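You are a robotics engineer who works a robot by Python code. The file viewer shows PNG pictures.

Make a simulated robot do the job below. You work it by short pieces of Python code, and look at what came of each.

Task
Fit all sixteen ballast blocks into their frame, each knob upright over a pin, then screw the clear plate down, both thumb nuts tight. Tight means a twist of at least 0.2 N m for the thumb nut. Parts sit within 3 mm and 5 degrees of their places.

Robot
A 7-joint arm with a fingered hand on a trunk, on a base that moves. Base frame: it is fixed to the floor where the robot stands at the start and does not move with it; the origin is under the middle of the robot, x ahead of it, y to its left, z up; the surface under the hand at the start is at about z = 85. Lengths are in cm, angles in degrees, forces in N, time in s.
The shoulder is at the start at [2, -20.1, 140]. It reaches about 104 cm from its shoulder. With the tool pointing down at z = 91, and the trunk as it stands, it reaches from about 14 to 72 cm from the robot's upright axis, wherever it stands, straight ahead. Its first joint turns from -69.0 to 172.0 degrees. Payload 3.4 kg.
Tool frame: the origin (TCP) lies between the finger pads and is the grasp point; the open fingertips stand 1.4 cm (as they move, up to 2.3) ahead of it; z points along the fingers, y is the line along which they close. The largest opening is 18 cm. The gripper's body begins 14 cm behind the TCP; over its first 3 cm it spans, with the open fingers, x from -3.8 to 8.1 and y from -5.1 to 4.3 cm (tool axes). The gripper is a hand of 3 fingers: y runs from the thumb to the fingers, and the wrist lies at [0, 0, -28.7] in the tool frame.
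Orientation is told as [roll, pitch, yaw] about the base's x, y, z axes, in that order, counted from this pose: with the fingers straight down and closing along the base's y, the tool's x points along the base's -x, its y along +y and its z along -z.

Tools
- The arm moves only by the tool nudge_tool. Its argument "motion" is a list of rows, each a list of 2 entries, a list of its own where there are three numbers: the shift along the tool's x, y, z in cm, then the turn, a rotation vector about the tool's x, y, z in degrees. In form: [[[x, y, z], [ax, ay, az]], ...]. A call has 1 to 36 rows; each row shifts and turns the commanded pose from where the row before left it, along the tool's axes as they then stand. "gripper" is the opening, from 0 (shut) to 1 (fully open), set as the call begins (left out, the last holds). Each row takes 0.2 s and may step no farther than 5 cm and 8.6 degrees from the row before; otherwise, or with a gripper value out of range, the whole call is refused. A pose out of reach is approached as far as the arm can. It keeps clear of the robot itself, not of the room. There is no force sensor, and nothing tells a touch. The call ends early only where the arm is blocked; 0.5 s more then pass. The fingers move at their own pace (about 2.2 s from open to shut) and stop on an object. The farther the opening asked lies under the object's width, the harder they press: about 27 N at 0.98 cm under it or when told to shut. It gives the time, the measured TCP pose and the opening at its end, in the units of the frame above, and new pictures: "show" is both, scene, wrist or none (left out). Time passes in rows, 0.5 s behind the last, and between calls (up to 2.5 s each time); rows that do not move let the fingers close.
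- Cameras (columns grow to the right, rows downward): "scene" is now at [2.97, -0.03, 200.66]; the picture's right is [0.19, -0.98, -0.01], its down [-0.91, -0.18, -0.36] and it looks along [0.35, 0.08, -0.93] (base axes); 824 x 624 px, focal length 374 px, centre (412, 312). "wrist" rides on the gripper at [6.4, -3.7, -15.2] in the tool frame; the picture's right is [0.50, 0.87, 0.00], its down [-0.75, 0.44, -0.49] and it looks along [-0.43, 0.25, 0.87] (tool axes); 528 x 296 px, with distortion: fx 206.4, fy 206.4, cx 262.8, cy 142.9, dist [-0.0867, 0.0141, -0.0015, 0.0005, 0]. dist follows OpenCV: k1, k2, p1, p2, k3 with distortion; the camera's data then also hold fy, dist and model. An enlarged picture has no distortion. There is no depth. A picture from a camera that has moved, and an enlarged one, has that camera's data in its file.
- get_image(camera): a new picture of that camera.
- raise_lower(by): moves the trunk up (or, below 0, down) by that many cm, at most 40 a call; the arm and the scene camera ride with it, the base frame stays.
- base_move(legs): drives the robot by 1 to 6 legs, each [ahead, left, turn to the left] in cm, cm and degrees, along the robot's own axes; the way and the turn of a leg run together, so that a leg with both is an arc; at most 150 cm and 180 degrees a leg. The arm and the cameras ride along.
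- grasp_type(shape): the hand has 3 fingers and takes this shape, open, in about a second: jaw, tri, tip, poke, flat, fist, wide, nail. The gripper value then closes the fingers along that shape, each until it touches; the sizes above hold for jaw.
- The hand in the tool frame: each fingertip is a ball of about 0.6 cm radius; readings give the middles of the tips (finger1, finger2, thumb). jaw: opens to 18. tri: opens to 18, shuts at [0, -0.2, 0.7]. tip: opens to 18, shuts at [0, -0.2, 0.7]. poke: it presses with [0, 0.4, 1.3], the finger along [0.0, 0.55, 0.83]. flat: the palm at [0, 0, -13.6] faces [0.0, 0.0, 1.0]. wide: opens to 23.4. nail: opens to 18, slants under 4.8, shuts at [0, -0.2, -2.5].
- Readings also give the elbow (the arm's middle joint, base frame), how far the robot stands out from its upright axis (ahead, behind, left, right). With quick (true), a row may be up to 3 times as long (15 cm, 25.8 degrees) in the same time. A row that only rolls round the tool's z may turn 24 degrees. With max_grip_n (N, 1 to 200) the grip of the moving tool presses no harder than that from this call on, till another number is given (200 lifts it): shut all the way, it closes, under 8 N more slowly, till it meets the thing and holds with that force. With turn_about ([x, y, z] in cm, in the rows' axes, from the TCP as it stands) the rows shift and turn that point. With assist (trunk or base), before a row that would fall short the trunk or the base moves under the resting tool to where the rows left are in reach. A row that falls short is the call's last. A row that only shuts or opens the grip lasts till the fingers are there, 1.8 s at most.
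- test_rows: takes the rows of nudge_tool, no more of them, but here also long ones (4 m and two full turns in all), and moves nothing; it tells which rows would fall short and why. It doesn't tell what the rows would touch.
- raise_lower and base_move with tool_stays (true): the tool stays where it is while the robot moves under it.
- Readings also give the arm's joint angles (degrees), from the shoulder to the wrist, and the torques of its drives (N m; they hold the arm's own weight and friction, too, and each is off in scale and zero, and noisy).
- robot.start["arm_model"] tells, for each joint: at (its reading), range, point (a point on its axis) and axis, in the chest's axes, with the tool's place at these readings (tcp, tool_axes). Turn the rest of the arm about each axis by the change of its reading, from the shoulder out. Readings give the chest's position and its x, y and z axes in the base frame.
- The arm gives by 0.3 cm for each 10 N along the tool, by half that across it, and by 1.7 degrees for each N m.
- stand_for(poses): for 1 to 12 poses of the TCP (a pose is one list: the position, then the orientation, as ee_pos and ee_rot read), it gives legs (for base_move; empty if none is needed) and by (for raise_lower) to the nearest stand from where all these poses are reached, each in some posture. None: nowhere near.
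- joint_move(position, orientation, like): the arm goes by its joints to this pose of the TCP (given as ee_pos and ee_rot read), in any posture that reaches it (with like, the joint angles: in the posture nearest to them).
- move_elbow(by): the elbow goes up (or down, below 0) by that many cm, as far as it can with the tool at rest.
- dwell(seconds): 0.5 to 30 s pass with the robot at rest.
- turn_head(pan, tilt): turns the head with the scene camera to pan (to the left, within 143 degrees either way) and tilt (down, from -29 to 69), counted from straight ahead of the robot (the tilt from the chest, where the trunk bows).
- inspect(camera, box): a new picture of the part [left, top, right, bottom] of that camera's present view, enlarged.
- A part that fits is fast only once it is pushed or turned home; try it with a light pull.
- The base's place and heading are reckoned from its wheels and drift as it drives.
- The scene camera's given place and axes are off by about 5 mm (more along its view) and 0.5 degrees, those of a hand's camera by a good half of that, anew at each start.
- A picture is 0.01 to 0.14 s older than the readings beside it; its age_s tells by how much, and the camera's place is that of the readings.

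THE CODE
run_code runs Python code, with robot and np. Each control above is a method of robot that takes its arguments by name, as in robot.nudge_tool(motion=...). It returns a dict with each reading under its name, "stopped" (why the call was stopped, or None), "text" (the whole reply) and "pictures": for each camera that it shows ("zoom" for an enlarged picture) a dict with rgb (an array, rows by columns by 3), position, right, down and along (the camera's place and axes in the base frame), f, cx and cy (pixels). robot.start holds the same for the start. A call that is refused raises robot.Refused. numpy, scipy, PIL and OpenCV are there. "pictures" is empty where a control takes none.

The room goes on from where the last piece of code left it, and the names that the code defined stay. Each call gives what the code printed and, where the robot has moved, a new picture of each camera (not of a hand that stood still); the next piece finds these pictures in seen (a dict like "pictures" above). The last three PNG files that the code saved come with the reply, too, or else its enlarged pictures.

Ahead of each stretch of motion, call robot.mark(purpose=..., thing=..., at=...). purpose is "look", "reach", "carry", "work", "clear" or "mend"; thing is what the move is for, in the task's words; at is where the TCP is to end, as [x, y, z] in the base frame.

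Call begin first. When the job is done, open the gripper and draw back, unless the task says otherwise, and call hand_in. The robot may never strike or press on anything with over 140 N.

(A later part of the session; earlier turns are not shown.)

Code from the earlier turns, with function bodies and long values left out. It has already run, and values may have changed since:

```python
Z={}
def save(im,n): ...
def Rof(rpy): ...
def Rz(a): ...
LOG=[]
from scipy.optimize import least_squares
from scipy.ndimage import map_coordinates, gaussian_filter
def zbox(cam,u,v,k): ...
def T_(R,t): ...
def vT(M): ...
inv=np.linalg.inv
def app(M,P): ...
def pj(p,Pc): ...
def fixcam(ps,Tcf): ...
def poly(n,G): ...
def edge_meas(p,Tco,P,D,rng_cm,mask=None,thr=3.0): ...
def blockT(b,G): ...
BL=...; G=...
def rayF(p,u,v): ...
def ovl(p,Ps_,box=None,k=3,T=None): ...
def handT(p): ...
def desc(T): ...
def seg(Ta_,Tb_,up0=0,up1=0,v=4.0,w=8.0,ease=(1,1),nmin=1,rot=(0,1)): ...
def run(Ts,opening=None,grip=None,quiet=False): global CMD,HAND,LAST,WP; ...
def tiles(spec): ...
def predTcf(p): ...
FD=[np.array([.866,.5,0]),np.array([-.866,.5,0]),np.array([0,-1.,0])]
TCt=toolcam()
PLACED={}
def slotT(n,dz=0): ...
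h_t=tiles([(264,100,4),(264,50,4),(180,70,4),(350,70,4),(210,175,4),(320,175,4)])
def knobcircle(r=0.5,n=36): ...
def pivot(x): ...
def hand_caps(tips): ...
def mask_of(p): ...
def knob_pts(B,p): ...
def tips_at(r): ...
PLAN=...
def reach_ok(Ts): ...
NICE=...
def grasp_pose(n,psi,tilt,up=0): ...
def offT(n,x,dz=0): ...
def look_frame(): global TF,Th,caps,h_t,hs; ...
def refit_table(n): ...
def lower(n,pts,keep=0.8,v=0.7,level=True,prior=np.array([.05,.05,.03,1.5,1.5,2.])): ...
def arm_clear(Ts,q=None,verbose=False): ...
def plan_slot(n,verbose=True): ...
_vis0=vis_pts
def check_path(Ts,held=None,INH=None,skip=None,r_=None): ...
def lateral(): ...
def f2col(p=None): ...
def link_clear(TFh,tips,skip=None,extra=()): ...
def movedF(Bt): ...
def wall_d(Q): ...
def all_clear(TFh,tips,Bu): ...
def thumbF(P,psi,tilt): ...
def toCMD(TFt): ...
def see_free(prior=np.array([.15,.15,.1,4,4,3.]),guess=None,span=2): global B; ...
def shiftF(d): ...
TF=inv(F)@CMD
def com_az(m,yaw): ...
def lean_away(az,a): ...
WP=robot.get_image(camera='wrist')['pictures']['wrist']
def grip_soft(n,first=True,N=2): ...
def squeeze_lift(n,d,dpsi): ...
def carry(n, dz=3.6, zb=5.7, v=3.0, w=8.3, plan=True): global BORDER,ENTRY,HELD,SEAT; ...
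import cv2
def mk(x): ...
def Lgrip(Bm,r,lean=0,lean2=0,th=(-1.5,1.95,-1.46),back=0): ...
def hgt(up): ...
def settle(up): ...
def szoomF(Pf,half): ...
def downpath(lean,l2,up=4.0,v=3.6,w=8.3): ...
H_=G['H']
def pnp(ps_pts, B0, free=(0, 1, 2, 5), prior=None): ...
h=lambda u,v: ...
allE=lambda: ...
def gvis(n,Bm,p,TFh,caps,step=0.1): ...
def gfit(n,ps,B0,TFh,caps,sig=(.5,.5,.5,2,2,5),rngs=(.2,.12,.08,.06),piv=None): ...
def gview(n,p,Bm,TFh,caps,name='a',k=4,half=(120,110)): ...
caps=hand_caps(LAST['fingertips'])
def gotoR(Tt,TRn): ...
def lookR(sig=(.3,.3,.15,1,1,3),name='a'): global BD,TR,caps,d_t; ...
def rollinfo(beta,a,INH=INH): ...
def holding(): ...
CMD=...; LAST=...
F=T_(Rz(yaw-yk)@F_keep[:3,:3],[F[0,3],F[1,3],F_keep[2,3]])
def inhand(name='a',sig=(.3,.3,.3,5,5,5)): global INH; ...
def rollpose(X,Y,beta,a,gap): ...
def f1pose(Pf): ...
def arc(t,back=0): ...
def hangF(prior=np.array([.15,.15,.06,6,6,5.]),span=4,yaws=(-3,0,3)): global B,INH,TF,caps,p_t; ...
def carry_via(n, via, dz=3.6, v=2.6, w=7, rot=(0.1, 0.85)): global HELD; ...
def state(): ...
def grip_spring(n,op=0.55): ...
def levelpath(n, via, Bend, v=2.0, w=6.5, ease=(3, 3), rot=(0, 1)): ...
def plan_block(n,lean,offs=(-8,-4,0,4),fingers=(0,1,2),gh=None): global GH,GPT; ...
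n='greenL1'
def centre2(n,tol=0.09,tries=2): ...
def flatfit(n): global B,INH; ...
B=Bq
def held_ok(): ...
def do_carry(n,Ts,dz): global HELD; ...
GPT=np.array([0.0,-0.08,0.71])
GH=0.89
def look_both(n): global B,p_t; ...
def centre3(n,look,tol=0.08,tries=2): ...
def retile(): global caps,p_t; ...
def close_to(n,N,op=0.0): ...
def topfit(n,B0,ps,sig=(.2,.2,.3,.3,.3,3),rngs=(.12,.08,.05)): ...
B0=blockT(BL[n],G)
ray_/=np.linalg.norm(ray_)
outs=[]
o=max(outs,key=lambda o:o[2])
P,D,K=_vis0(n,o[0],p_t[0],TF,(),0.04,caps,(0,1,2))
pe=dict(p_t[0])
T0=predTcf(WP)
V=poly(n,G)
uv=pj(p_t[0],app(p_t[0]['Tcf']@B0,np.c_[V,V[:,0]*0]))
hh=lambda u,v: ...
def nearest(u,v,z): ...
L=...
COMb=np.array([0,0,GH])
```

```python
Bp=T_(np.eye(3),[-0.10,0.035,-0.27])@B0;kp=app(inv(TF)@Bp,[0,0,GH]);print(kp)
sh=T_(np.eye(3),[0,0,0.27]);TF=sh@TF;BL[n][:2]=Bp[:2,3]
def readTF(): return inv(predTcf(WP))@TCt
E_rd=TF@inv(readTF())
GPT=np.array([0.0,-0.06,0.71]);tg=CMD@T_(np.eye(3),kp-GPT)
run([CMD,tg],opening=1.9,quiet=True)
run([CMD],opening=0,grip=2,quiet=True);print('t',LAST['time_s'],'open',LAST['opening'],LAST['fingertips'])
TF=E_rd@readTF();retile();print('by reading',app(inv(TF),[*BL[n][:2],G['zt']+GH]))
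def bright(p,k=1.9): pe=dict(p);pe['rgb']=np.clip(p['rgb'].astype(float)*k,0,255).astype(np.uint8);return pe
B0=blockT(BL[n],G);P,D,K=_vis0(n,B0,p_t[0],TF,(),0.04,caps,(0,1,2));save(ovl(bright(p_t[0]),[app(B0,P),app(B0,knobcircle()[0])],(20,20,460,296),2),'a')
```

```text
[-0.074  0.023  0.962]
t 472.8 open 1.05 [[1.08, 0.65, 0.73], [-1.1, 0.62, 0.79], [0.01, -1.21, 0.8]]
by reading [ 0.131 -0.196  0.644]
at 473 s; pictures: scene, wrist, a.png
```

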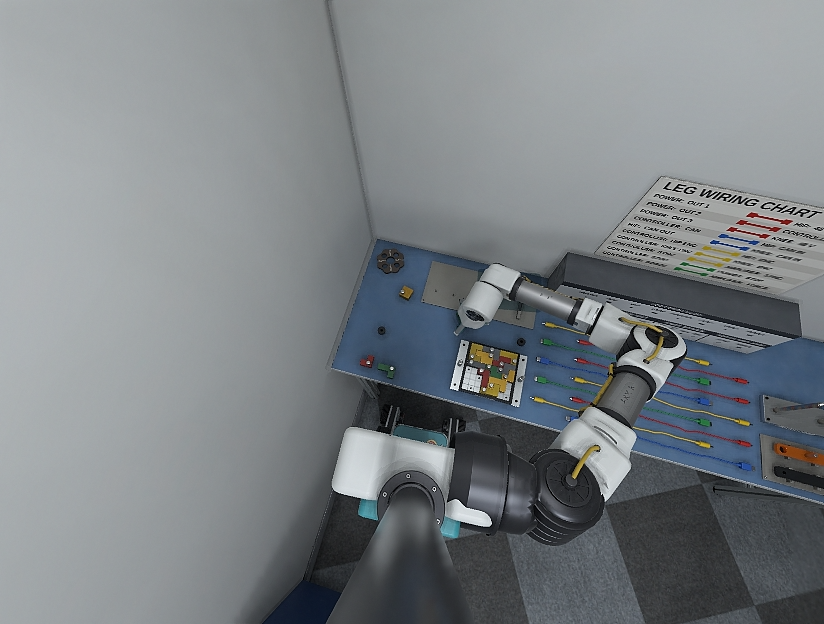

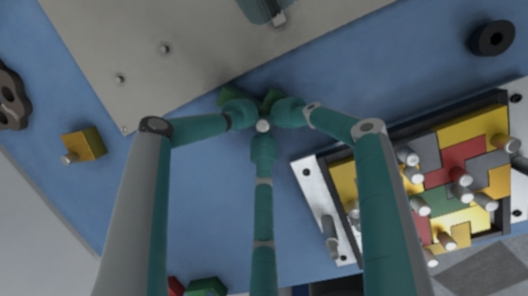

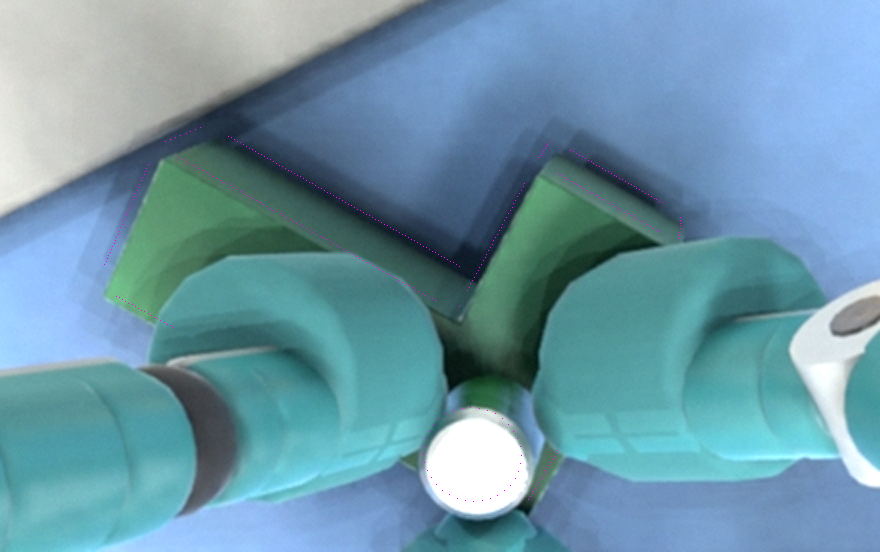

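```python
L=[nearest(162,161,0),nearest(105,296,0),nearest(461,321,0),nearest(538,178,0),nearest(214,141,-H_),nearest(553,155,-H_),nearest(682,229,-H_),((0,0,1.4),hh(476,463))]
for fr,pr in (((0,1,2,5),None),((0,1,2,3,4,5),(1,1,1,.7,.7,5))):
    Bp,s=pnp([(p_t[0],L)],B0,free=fr,prior=pr);kp=app(inv(TF)@Bp,[0,0,GH]);print(s.x.round(2),s.fun.round(1),kp)
INH=inv(TF)@Bp
if abs(kp[2]-0.71)<0.12:
    run([CMD],opening=0,grip=12,quiet=True);print('t',LAST['time_s'],'open',LAST['opening'],LAST['fingertips']);retile();state()
    P,D,K=_vis0(n,Bp,p_t[0],TF,(),0.04,caps,(0,1,2));save(ovl(bright(p_t[0]),[app(Bp,P),app(Bp,knobcircle()[0])],(20,20,460,296),2),'a')
```

```text
[-0.18  0.07 -0.24  0.01] [ 1.6 -0.4  0.1  0.9 -1.   1.8  0.3 -0.5  0.1 -1.1 -0.  -0.8 -1.  -1.4 -0.3  1.2] [-0.043 -0.053  0.852]
[-0.16  0.06 -0.18  0.27  0.65  0.09] [ 1.5 -0.7 -0.3  0.9 -0.9  1.6  0.4 -1.   0.1 -0.3  0.1 -0.2 -0.7 -0.8 -0.3  0.6 -0.2  0.1 -0.2  0.4  0.9  0. ] [-0.014 -0.069  0.798]
t 473.6 open 1.1 [[0.97, 0.46, 0.61], [-0.97, 0.42, 0.73], [0.05, -0.95, 0.68]]
   cage0 [113. 125. 122.] finger radii [1.07 1.06 0.95] sideways [ 0.09 -0.12 -0.05] 260.5 tips over top [1.05 0.81 1.16]
at 474 s; pictures: scene, wrist, a.png
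```

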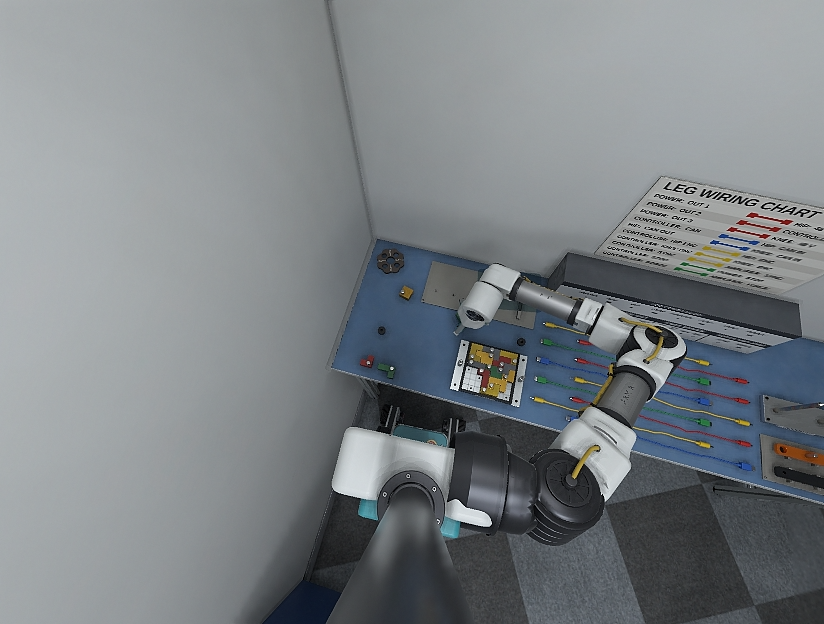

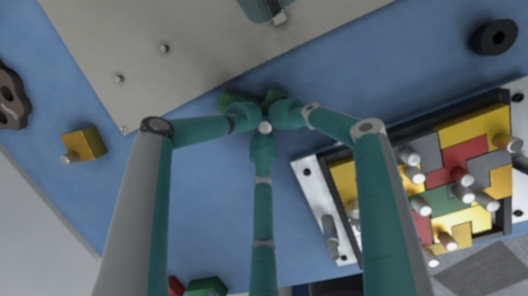

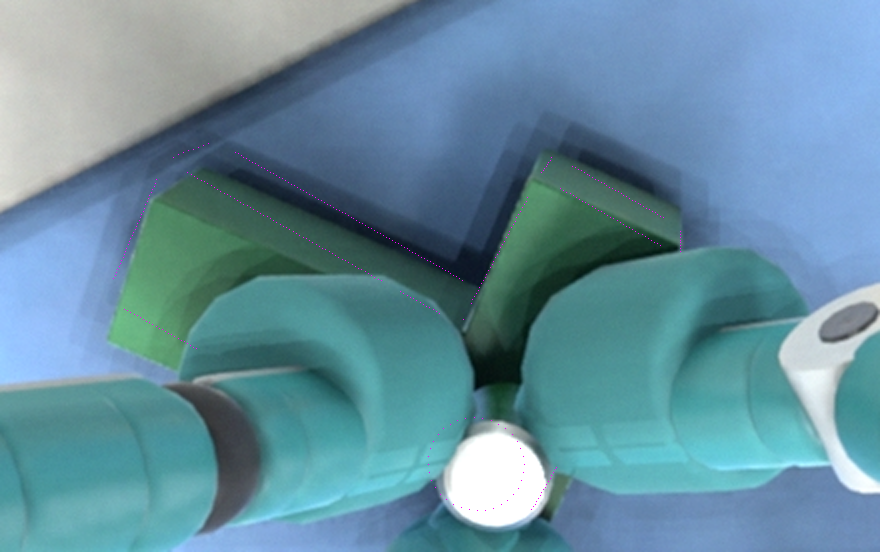

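```python
B0=Bp@T_(Rz(4),[0,0,0])
L=[nearest(150,203,0),nearest(108,341,0),nearest(468,331,0),nearest(532,178,0),nearest(202,171,-H_),nearest(545,152,-H_),nearest(680,207,-H_),((0,0,1.4),hh(496,476))]
for fr,pr in (((0,1,2,5),None),((0,1,2,3,4,5),(1,1,1,1.5,1.5,8))):
    Bq,s=pnp([(p_t[0],L)],B0,free=fr,prior=pr);kp=app(inv(TF)@Bq,[0,0,GH]);print(s.x.round(2),s.fun.round(1),kp)
INH=inv(TF)@Bq;state()
```

```text
[-0.06 -0.24  0.4   2.15] [ 1.1 -2.2 -0.7  1.7 -1.3  0.9 -0.9 -2.4  0.7  2.2  0.4 -0.2  1.7  2.1 -0.8 -1.5] [0.167 0.05  0.384]
[-0.12 -0.2   0.23 -0.04 -1.87  1.78] [ 1.6 -1.6 -0.   1.5 -1.   1.4 -0.5 -0.9 -0.2  0.1 -0.4 -1.4  0.4  1.   0.1 -0.1 -0.1 -0.2  0.2 -0.  -1.2  0.2] [0.097 0.106 0.537]
   cage0 [131. 106. 123.] finger radii [1.07 1.06 0.95] sideways [ 0.09 -0.12 -0.05] 260.5 tips over top [0.8  0.61 0.9 ]
at 474 s; pictures: 2924_zoom.png
```

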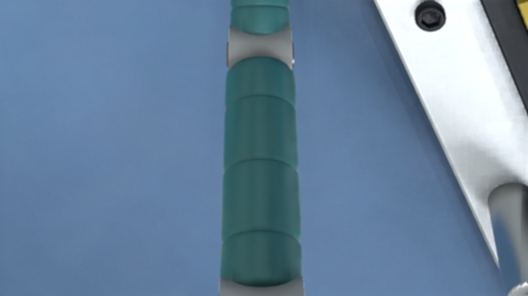

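```python
def knobray(p,u,v,zt,tilt_T):
    # knob top centre seen at (u,v); its grip point lies at tool height zt
    o,d=rayF(p,u,v);Ti=inv(TF);o=app(Ti,o);d=Ti[:3,:3]@d;up=Ti[:3,:3]@np.array([0,0,1.])
    t=(zt-(o-(1.4-GH)*up)[2])/d[2];return o+t*d-(1.4-GH)*up
def knobtop(p=None):
    # centre of the bright top disc in the first tile
    p=p or p_t[0];im=p['rgb'].astype(float);c0=pj(p,app(p['Tcf']@TF,np.array([[0,-0.05,0.2]])))[0];g=im.min(2);sat=im.max(2)-im.min(2)
    Y,X=np.mgrid[:g.shape[0],:g.shape[1]];near=np.hypot(X-c0[0],Y-c0[1])<48;th=0.8*np.median(g[np.hypot(X-c0[0],Y-c0[1])<10]);m=(near&(g>th)&(sat<28)).astype(np.uint8)
    m=cv2.morphologyEx(m,cv2.MORPH_OPEN,np.ones((5,5),np.uint8));dt=cv2.distanceTransform(m,cv2.DIST_L2,5);w=np.maximum(dt-0.85*dt.max(),0);return (X*w).sum()/w.sum(),(Y*w).sum()/w.sum(),dt.max()
u,v,rr=knobtop();print(u,v,rr,hh(496,476));kp=knobray(p_t[0],u,v,0.72,None);print(kp)
GPT=np.array([0.0,-0.17,0.72]);tg=CMD@T_(np.eye(3),kp-GPT)
run([CMD,tg],opening=2.0,quiet=True);TF=E_rd@readTF();retile();u,v,rr=knobtop();print('open:',knobray(p_t[0],u,v,0.72,None),LAST['fingertips'])
run([CMD],opening=0,grip=2,quiet=True);retile();u,v,rr=knobtop();print('2 N:',LAST['time_s'],knobray(p_t[0],u,v,0.72,None),LAST['opening'],LAST['fingertips'])
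save(cv2.resize(bright(p_t[0],1.3)['rgb'][20:296,20:460],None,fx=2,fy=2,interpolation=cv2.INTER_CUBIC),'a')
```

```text
268.32459268818616 260.23475638571506 21.772097 (267.75, 257.75)
[-0.029  0.199  0.72 ]
open: [ 0.027 -0.252  0.72 ] [[1.34, 0.73, 0.81], [-1.42, 0.75, 0.68], [-0.1, -1.45, 0.62]]
2 N: 476.3 [ 0.081 -0.301  0.72 ] 1.12 [[0.77, 0.48, 0.71], [-0.93, 0.55, 0.8], [-0.1, -1.45, 0.62]]
at 476 s; pictures: scene, wrist, a.png
```

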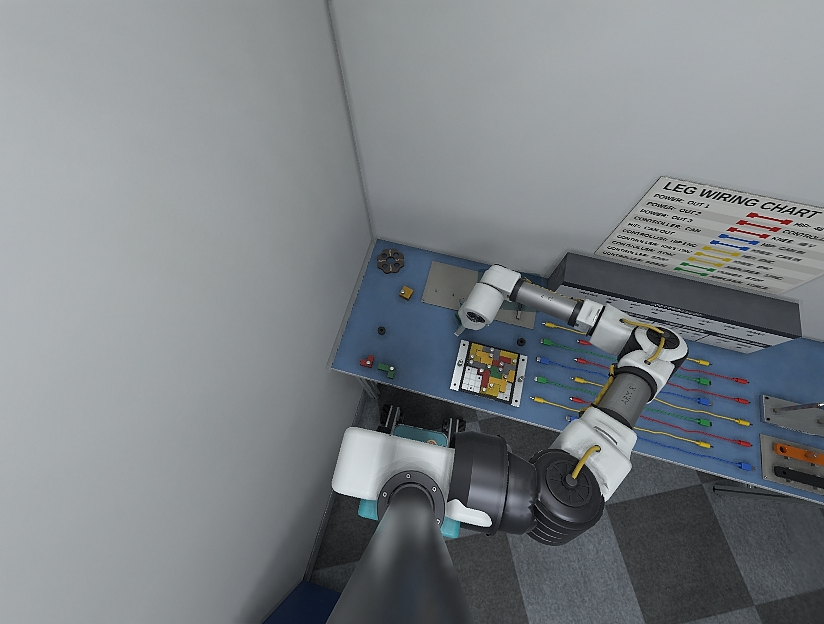

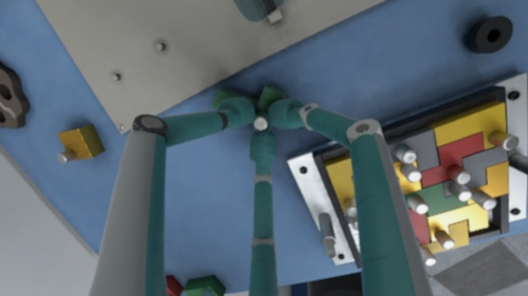

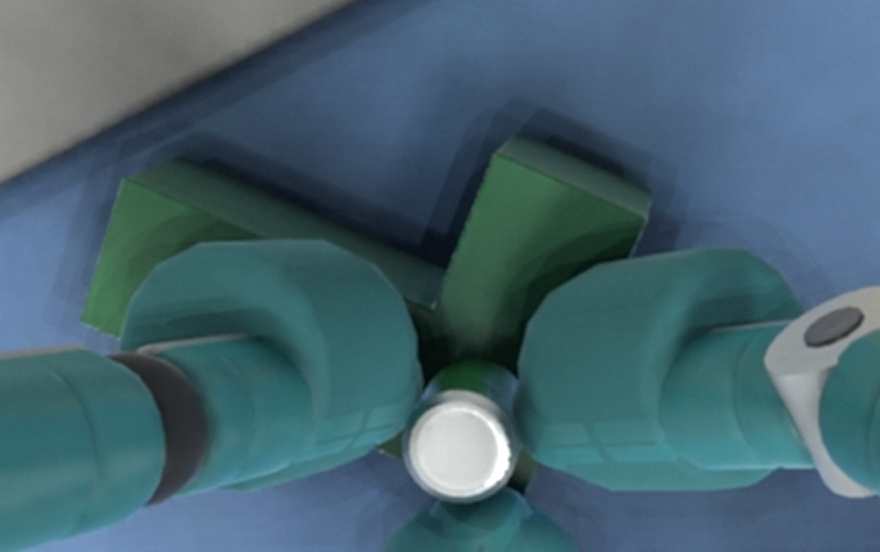

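```python
def kradii():
    t=np.linalg.norm(np.array(LAST['fingertips'])[:,:2],axis=1);return np.round([(t[0]-t[1])/1.732,-(t[2]-(t[0]+t[1])/2)/1.5,t.mean()],2)
def knobtop(p=None):
    # circle fit on the rim of the knob's top face
    p=p or p_t[0];g=cv2.GaussianBlur(p['rgb'].astype(np.float32).min(2),(0,0),1.0);c0=pj(p,app(p['Tcf']@TF,np.array([[0,-0.05,0.2]])))[0];gy,gx=np.gradient(g);best=None
    a=np.radians(np.arange(-20,200,6));sc=p['f']/17.0
    for u in np.arange(c0[0]-26,c0[0]+26,0.5):
        V_=np.arange(c0[1]-26,c0[1]+26,0.5)[:,None]
        for r_ in (0.57*sc,0.59*sc,0.61*sc):
            X=u+r_*np.cos(a)[None]+0*V_;Y=V_+0.97*r_*np.sin(a)[None];s=-(map_coordinates(gx,[Y,X],order=1)*np.cos(a)+map_coordinates(gy,[Y,X],order=1)*np.sin(a));s=np.minimum(s,15).mean(1);k=np.argmax(s)
            if best is None or s[k]>best[0]: best=(s[k],u,V_[k,0],r_)
    return best[1:]
def kimg(zt=0.72):
    u,v,rr=knobtop();return knobray(p_t[0],u,v,zt,None).round(2),(u,v)
print('before',kimg(),kradii())
run([CMD@T_(np.eye(3),[-0.03,-0.17,0])],quiet=True);TF=E_rd@readTF();retile();print('after',kimg(),kradii(),LAST['fingertips'])
save(cv2.resize(bright(p_t[0],1.3)['rgb'][20:296,20:460],None,fx=2,fy=2,interpolation=cv2.INTER_CUBIC),'a')
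```

```text
before (array([ 0.09, -0.32,  0.72]), (np.float64(249.45783129750845), np.float64(244.37449021289217))) [-0.1  -0.31  1.15]
after (array([ 0.12, -0.29,  0.72]), (np.float64(251.45783129750845), np.float64(243.87449021289234))) [ 0.03 -0.31  1.2 ] [[0.94, 0.49, 0.75], [-0.89, 0.49, 0.8], [0.02, -1.51, 0.73]]
at 477 s; pictures: scene, wrist, a.png
```

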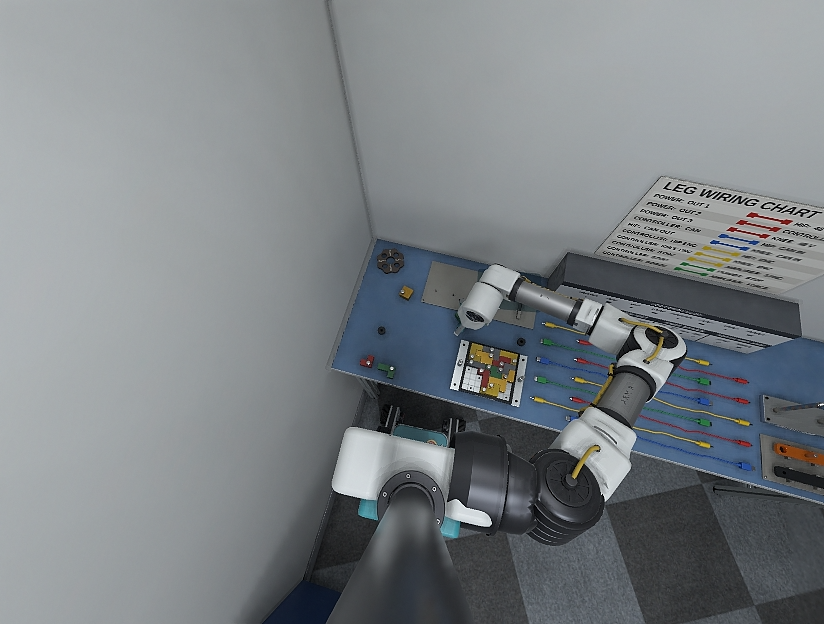

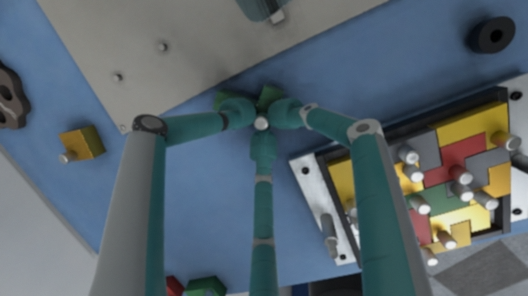

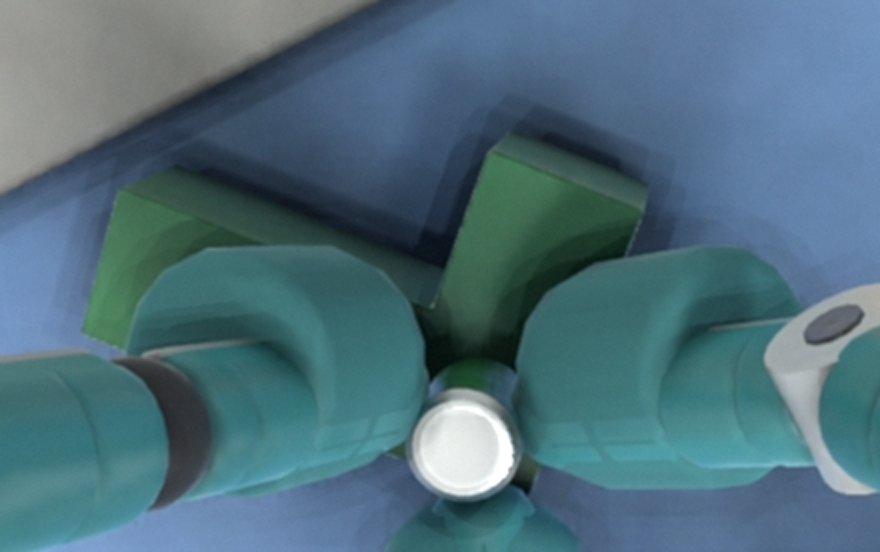

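```python
run([CMD],opening=2.1,quiet=True);retile();k0,_=kimg();print('open',k0,kradii())
run([CMD@T_(np.eye(3),[0.6*(k0[0]-0.04),k0[1]+0.15,0])],quiet=True);TF=E_rd@readTF();retile();k1,_=kimg();print('shifted',k1)
if -0.21<k1[1]<-0.07 and abs(k1[0]-0.04)<0.1:
    run([CMD],opening=0,grip=2,quiet=True);retile();k2,_=kimg();print('2 N',LAST['time_s'],k2,kradii(),LAST['opening'])
save(cv2.resize(bright(p_t[0],1.3)['rgb'][20:296,20:460],None,fx=2,fy=2,interpolation=cv2.INTER_CUBIC),'a')
```

```text
open [ 0.16 -0.24  0.72] [-0.03 -0.04  1.47]
shifted [ 0.01 -0.23  0.72]
at 479 s; pictures: scene, wrist, a.png
```

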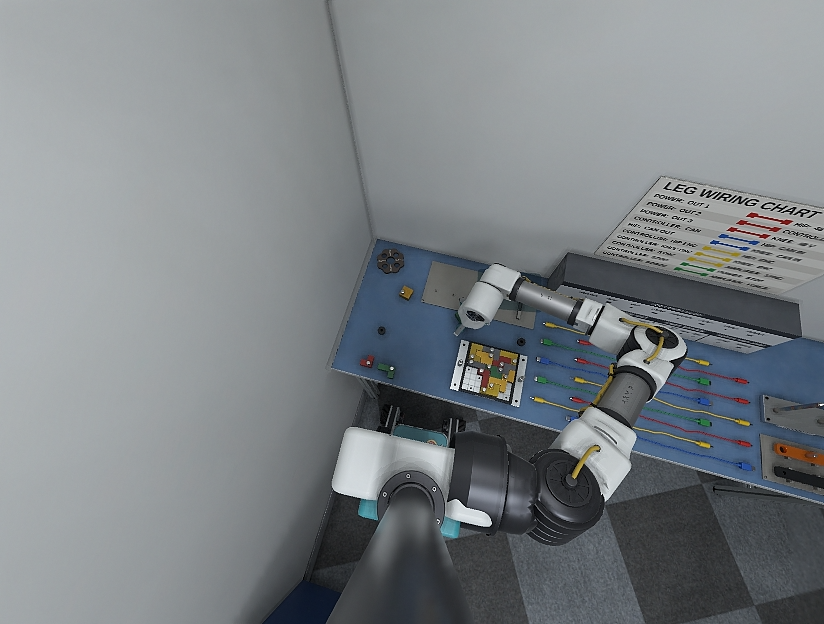

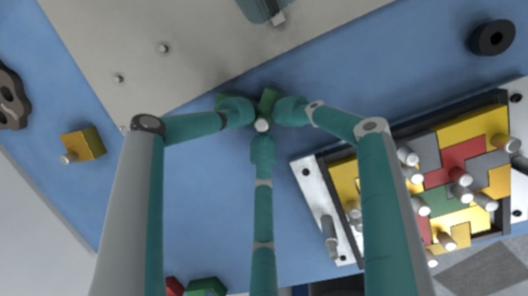

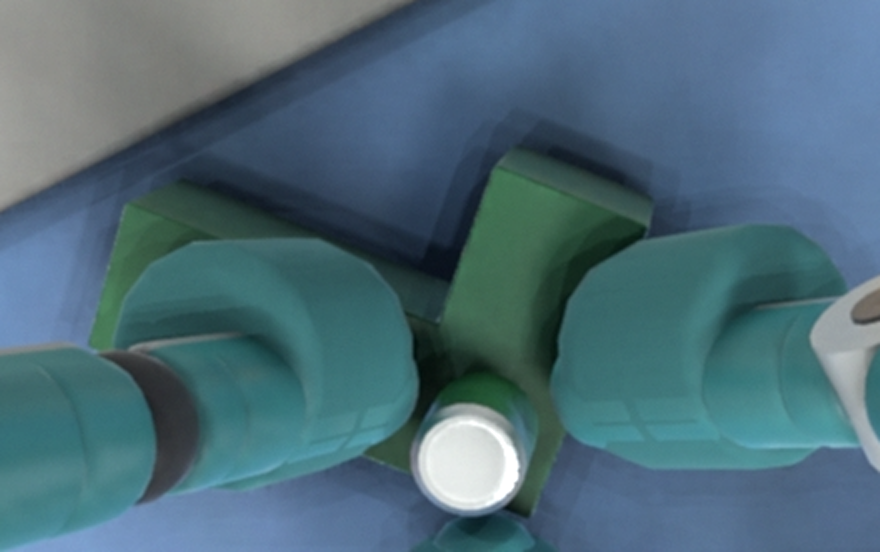

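```python
run([CMD],opening=0,grip=2,quiet=True);retile();k2,_=kimg();kr=kradii();print('2 N',LAST['time_s'],k2,_,kr,LAST['opening'])
if -0.25<kr[1]<0.02:
    run([CMD],opening=0,grip=12,quiet=True);retile();k2,_=kimg();print('12 N',LAST['time_s'],k2,_,kradii(),LAST['opening'],LAST['fingertips'],lateral(),f2col())
save(cv2.resize(bright(p_t[0],1.6)['rgb'][20:296,20:460],None,fx=2,fy=2,interpolation=cv2.INTER_CUBIC),'a')
```

```text
2 N 480.1 [-0.02 -0.19  0.72] (np.float64(251.9578312975085), np.float64(251.37449021289217)) [-0.13 -0.2   1.09] 0.97
12 N 480.8 [-0.06 -0.21  0.72] (np.float64(250.4578312975085), np.float64(252.37449021289217)) [-0.21 -0.22  1.04] 1.05 [[0.65, 0.37, 0.73], [-0.99, 0.5, 0.84], [0.07, -1.26, 0.69]] [ 0.   -0.06 -0.07] 265.0
at 481 s; pictures: scene, wrist, a.png
```

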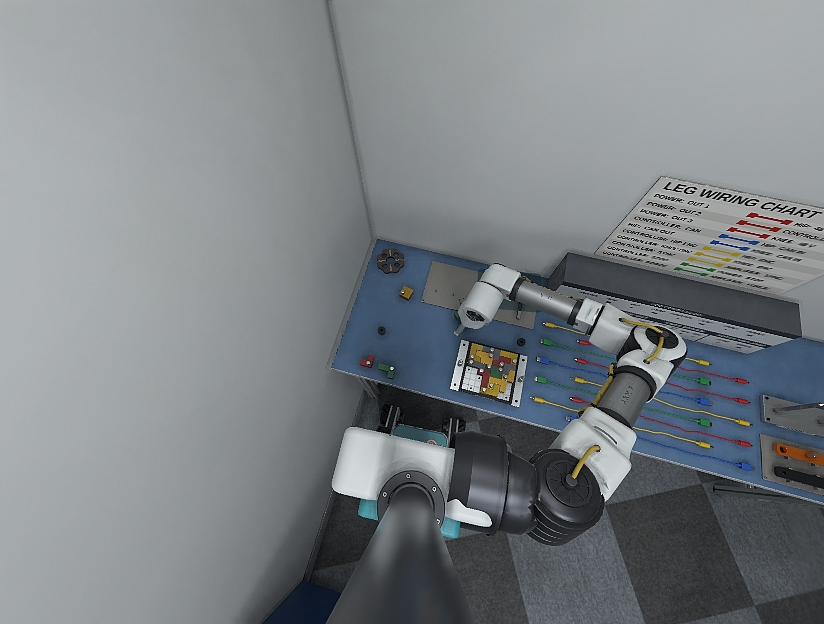

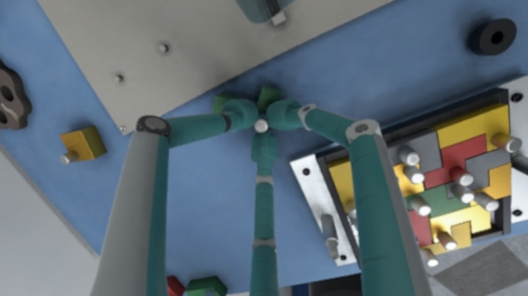

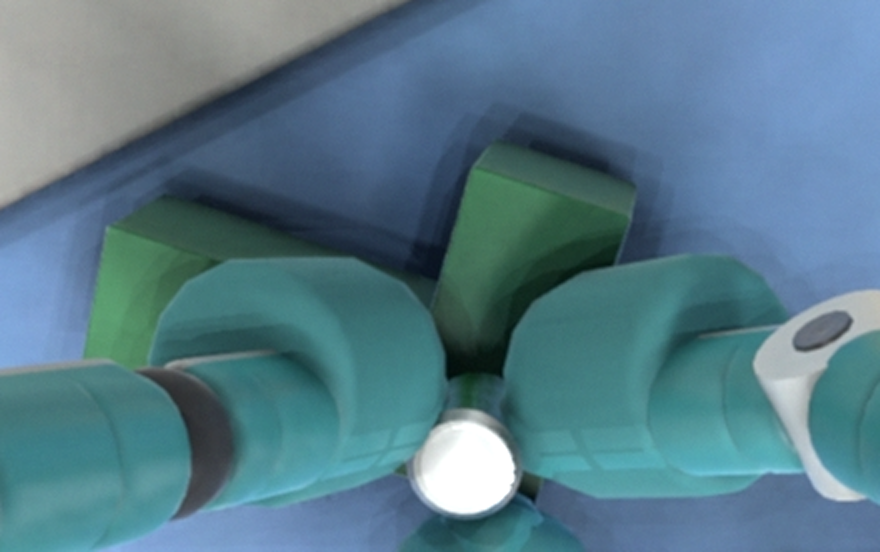

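```python
for nm,T in (('read',readTF()),('cmd',inv(F)@CMD),('ee',inv(F)@T_(Rof(LAST['ee_rot']),LAST['ee_pos']))):
    print(nm,'tips centre over the top',(app(T,[0,-0.15,0.71])[2]-G['zt']).round(2),desc(T))
for r in LOG[-12:]: print(r['time_s'],r['ee_pos'],r['opening'])
pz=zbox('wrist',247,106,6);fixcam([pz],inv(TF@inv(TCt)));Z['pz']=pz
save(cv2.resize(bright(pz,2.0)['rgb'],None,fx=2.5,fy=2.5,interpolation=cv2.INTER_CUBIC),'a')
```

```text
read tips centre over the top 0.81 [ 12.861  10.767   2.623 124.254   3.364  -9.85 ]
cmd tips centre over the top 0.78 [ 12.883  10.798   2.593 124.041   3.482 -10.015]
ee tips centre over the top 1.01 [ 12.856  10.738   2.823 124.24    3.382  -9.759]
469.1 [56.25, 4.89, 88.76] 2.58
470.6 [56.27, 4.9, 88.77] 0.91
472.0 [56.23, 4.92, 88.51] 1.93
472.8 [56.21, 4.91, 88.52] 1.05
473.6 [56.17, 4.97, 88.46] 1.1
475.4 [56.03, 4.75, 88.45] 1.94
476.3 [55.96, 4.84, 88.61] 1.12
477.0 [56.07, 4.93, 88.51] 1.26
478.3 [55.99, 4.86, 88.47] 1.81
479.0 [56.21, 4.92, 88.65] 1.8
480.1 [56.21, 4.92, 88.67] 0.97
480.8 [56.18, 4.97, 88.65] 1.05
at 481 s; pictures: a.png
```

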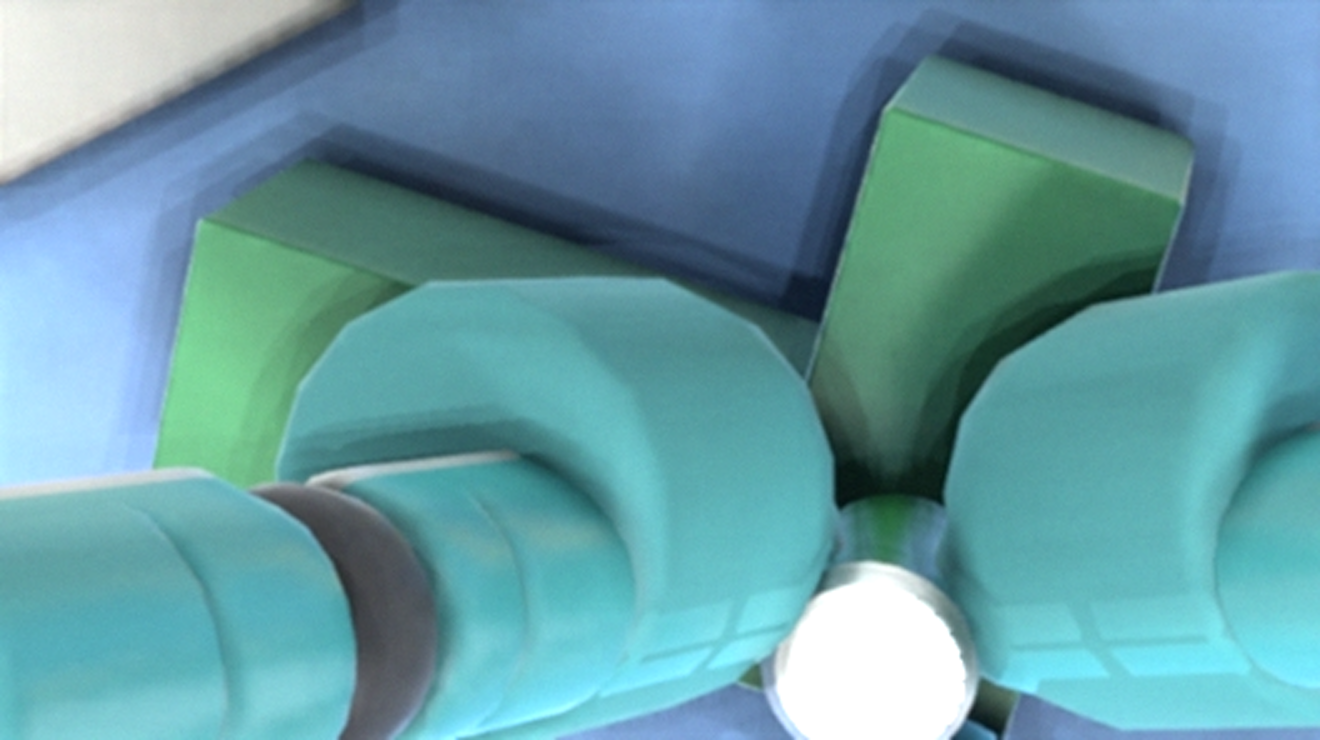

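```python
print(desc(handT(WP)),LAST['ee_pos'],desc(CMD),desc(handT(robot.get_image(camera='wrist')['pictures']['wrist'])))
h3=lambda u,v:((u+.5)/2.5-.5,(v+.5)/2.5-.5)
L=[((-.852,-4.452,0),h3(201,220)),((-2.652,-.852,0),h3(888,106)),((-2.652,.852,0),h3(1184,202)),((-.852,-4.452,-H_),h3(312,158)),((-2.652,-.852,-H_),h3(932,54)),((-2.652,.852,-H_),h3(1195,148)),((0,0,1.4),h3(872,668))]
for fr,pr in (((0,1,2,5),None),((0,1,2,3,4,5),(1,1,1,1.,1.,8))):
    Bq,s=pnp([(pz,L)],Bq,free=fr,prior=pr);kp=app(inv(TF)@Bq,[0,0,GH]);print(s.x.round(2),s.fun.round(1),kp,np.degrees(Bq[:2,2]))
```

```text
[ 56.187   4.996  88.45  124.466   3.44   -9.867] [56.18, 4.97, 88.65] [ 56.207   5.03   88.421 124.237   3.513 -10.032] [ 56.187   4.996  88.45  124.466   3.44   -9.867]
[ 0.17  0.15 -0.13  5.31] [ 2.  -1.4  2.1  0.3  0.9  0.3 -3.7  0.6 -1.9  1.7 -1.2 -1.1  1.1 -0.4] [-0.019 -0.181  0.724] [-1.186 -0.351]
[ 0.01  0.01  0.07 -1.09  0.35  0.3 ] [ 1.8 -0.8  0.7  0.1  0.1  0.  -1.7  0.9 -0.6  1.2  0.7 -1.8 -1.1  0.5  0.   0.   0.1 -1.1  0.3  0. ] [-0.013 -0.208  0.66 ] [-0.838  0.734]
at 481 s; pictures: none, as the robot has not moved
```

```python
B=T_(Rz(np.degrees(np.arctan2(Bq[1,0],Bq[0,0]))),[0,0,0]);B[:3,3]=app(TF,[-0.04,-0.19,0.69])-[0,0,GH];INH=inv(TF)@B;print('yaw',np.degrees(np.arctan2(B[1,0],B[0,0])))
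def truetips(k,R=1.25):
    o=[]
    for f_ in FD:
        b=f_[:2]@k[:2];r_=b+np.sqrt(R*R-(k[:2]@k[:2]-b*b));o.append(f_*r_+[0,0,0.71])
    return o
k=app(INH,[0,0,GH]);SEAT,ENTRY,BORDER=plan_slot(n)
for dyaw in (0,4,8,12):
    I2=INH@T_(Rz(-dyaw),[0,0,0]);Tp_=offT(n,SEAT,0)@inv(I2);print(dyaw,desc(Tp_),link_clear(Tp_,truetips(k),skip=n),link_clear(Tp_,tips_at(1.6),skip=n))
print(PLACED['redL'][:2,3])
```

```text
yaw 138.06982030685478
   seat [-0.     0.075  0.   ] ({'redL': 0.05, 'yelL2': 0.14}, 0.09) entry [-0.125  0.25   0.   ] ({'redL': 0.23, 'yelL2': 0.31}, -0.04)
0 [ -2.407   2.709   3.498 256.258   5.129   8.42 ] [(0.18, -0.11), (0.07, 0.54), (1.02, 1.77)] [(0.21, 0.01), (0.03, 0.76), (1.07, 1.72)]
4 [ -2.403   2.729   3.498 260.258   4.529   8.757] [(0.18, -0.0), (0.07, 0.46), (0.96, 1.67)] [(0.24, 0.12), (0.03, 0.66), (1.0, 1.6)]
8 [ -2.401   2.75    3.498 264.258   3.907   9.052] [(0.19, 0.1), (0.07, 0.37), (0.9, 1.58)] [(0.28, 0.24), (0.03, 0.56), (0.93, 1.5)]
12 [ -2.4     2.771   3.498 268.258   3.266   9.302] [(0.21, 0.19), (0.07, 0.29), (0.84, 1.48)] [(0.32, 0.35), (0.03, 0.45), (0.87, 1.4)]
[-0.881  2.821]
at 481 s; pictures: none, as the robot has not moved
```

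```python
INH0=INH.copy();HELD=True;TURN=None
Be=T_(Rz(270),[13.2,12.0,0.35+G['H']])
Ts=levelpath(n,[(12.9,11.0,-0.1),(12.9,11.5,0.3)],Be,v=0.6,w=7,rot=(0.22,1),ease=(3,4));c,w_=check_path(Ts,n,INH);print(arm_clear(Ts))
for T in Ts[:8]: Bx=inv(F)@T@INH;print(app(Bx,[0,0,-H_]).round(2),round(np.degrees(np.arctan2(Bx[1,0],Bx[0,0]))),end=' ')
robot.mark(purpose="carry",thing=NICE[n]+" ballast block",at=[float(x) for x in (F@slotT(n)@inv(INH))[:3,3]])
if reach_ok(Ts):
    r=run(Ts,quiet=True);print(r['time_s'],r['opening'],r['fingertips'],lateral(),r['joint angles'])
    TF=readTF();retile();print(kimg(),f2col())
    save(cv2.resize(bright(p_t[0],1.6)['rgb'][20:296,20:460],None,fx=2,fy=2,interpolation=cv2.INTER_CUBIC),'a')
```

```text
path: 23 rows; clearance block 6.90 yelU@22 fingers 6.03 yelU@7 left wall 29.8 back wall 14.9
(np.float64(34.5), np.float64(9.3), array([  75.,   34., -103.,   87.,  -91.,   68., -110.]))
[13.1  10.98 -0.72] 138 [13.02 10.96 -0.45] 139 [12.99 10.96 -0.37] 146 [12.96 10.97 -0.29] 153 [12.94 10.99 -0.21] 159 [12.91 11.01 -0.13] 166 [12.89 11.05 -0.06] 173 [12.88 11.09  0.01] 179 485.8 0.93 [[0.65, 0.37, 0.73], [-0.83, 0.5, 0.6], [0.07, -1.26, 0.69]] [ 0.    0.02 -0.07] [75.3, 33.4, -102.3, 86.8, -91.4, 69.2, -109.2]
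(array([ 0.  , -0.19,  0.72]), (np.float64(252.95783129750862), np.float64(250.374490212892))) 264.5
at 486 s; pictures: scene, wrist, a.png
```

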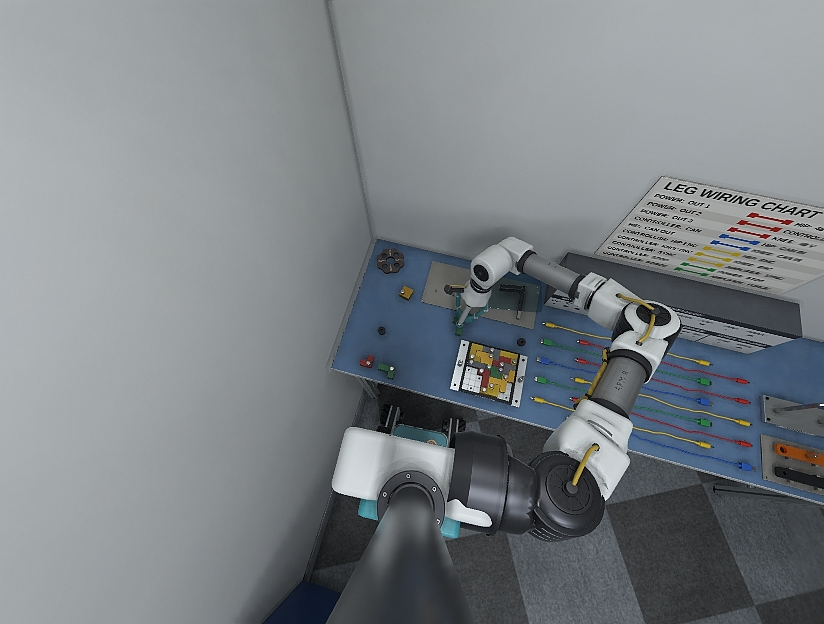

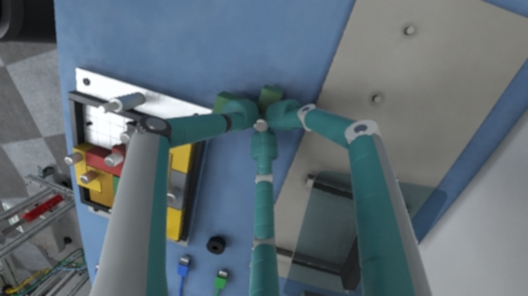

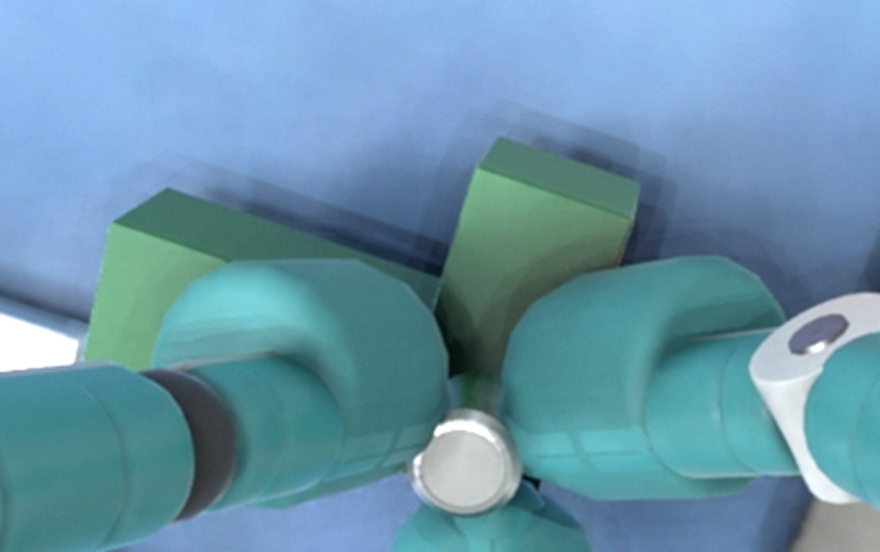

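```python
hangF(prior=np.array([.06,.06,.04,3,3,4.]),span=2)
tl=tiles([(330,200,4),(330,260,4),(420,200,4),(420,260,4),(215,245,5),(110,105,4),(110,170,4)]);fixcam(tl,predTcf(WP));Z['plate_w3']=tl
EOFF=np.array([0.0,-0.05,0.0])
Ts=levelpath(n,[(12.4,10.6,3.0),(8,6.6,4.0),(2.5,4.0,4.05)],T_(np.eye(3),-EOFF)@offT(n,ENTRY,3.7),v=2.1,ease=(4,4));c,w_=check_path(Ts,n,INH);print(arm_clear(Ts))
if c>0.25 and reach_ok(Ts): do_carry(n,Ts,3.7)
```

```text
fit [ 0.005 -0.018 -0.002 -0.445  2.176 -0.701] 73 68 60
t None grip point [-0.049 -0.206  0.694] tilt [ 0.585 -2.503] turn in hand [-0.445  2.176 -0.701] over bench 1.1 1.27 264.5
   path: 13 rows; clearance block 0.37 redL@11 fingers 2.54 redL@11 left wall 29.6 back wall 14.8
(np.float64(34.6), np.float64(9.3), array([  77.,   54., -107.,  121., -103.,   70.,  -93.]))
t 489.0 open 0.91 cmd [ 40.829  -2.854  93.024 257.014   2.835   7.999] hand-cmd [-0.    -0.11  -0.01  -0.297  0.155  0.555]
   q [77.0, 52.4, -106.6, 120.6, -102.3, 70.9, -92.9] tq [15.74, 1.21, 8.15, 3.45, 1.18, 0.05, 0.13] tips [[0.65, 0.37, 0.73], [-0.83, 0.5, 0.6], [-0.06, -1.07, 0.72]] trunk 4.0
   frame fit: grid 54 edges 340 med 0.29
   seen minus read [ 0.074 -0.082  0.085  0.133  0.296 -0.031] seen minus cmd [ 0.073 -0.196  0.074 -0.179  0.483  0.489] scene [0.011 0.005 0.027 0.054 0.017 0.012]
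     fit [ 0.019  0.006 -0.021 -0.705  1.472 -0.399] 246 184 149
   foot err [ 0.013 -0.062  0.059] rot [ 1.929  1.204 -0.6  ] bottom z 3.71 3.88 gaps {'redL': 0.16, 'yelL2': 0.28} wall -0.03
   grip point [-0.067 -0.192  0.713] turn in hand [-1.149  3.652 -1.092] [0.   0.02 0.06] 265.0
at 489 s; pictures: scene, wrist, ov1.png
```

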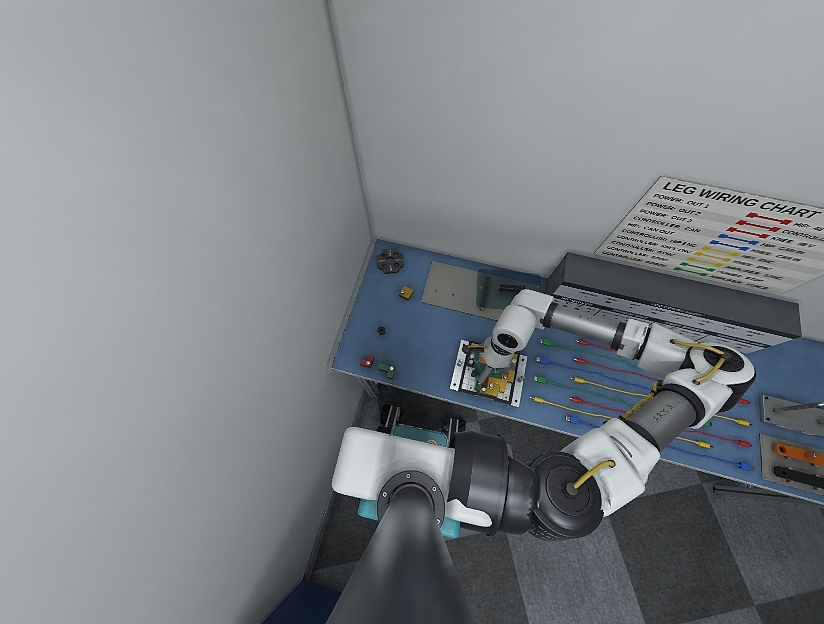

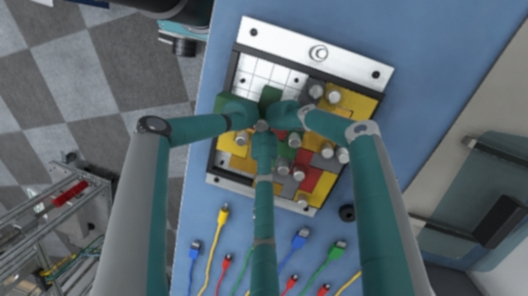

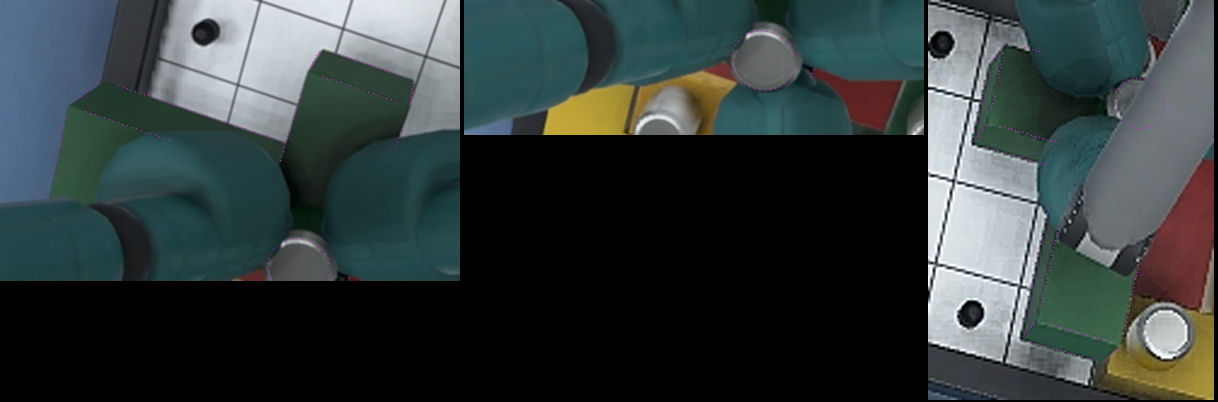

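```python
EMEAN=np.array([0.03,-0.15,0.03,-0.1,0.4,0.4]);SEAT=np.array([0.0,0.09,0.0])
lower(n,[(ENTRY,2.3),(ENTRY,1.7),(np.array([-0.03,0.14,0]),1.27)],keep=0.7,v=0.7);print('   grip point',app(INH,[0,0,GH]),vT(inv(INH0)@INH)[3:],lateral(),f2col())
print(link_clear(TF,truetips(app(INH,[0,0,GH])),skip=n))
```

```text
t 490.7 open 0.92 q [76.4, 49.5, -109.1, 119.6, -106.2, 70.4, -89.9] tq [15.58, 2.11, 7.77, 3.64, 0.97, -0.18, 0.08]
   frame fit: grid 45 edges 328 med 0.22
   seen minus read [ 0.032 -0.063  0.004  0.084 -0.048 -0.068] seen minus cmd [-0.024 -0.168  0.092 -0.204 -0.004  0.111] scene [ 0.007 -0.001  0.013  0.053 -0.011  0.017]
     fit [ 0.    -0.007 -0.002 -0.031  0.019 -0.093] 200 163 144
   foot err [-0.07  -0.014  0.028] rot [-0.451 -0.332 -0.116] bottom z 1.27 1.31 gaps {'redL': 0.1, 'yelL2': 0.19} wall -0.01
   grip point [-0.068 -0.199  0.715] [-1.171  3.666 -1.183] [0.   0.02 0.06] 264.5
[(1.48, 0.37), (1.49, 0.74), (2.08, 2.1)]
at 491 s; pictures: scene, wrist, ov1.png
```

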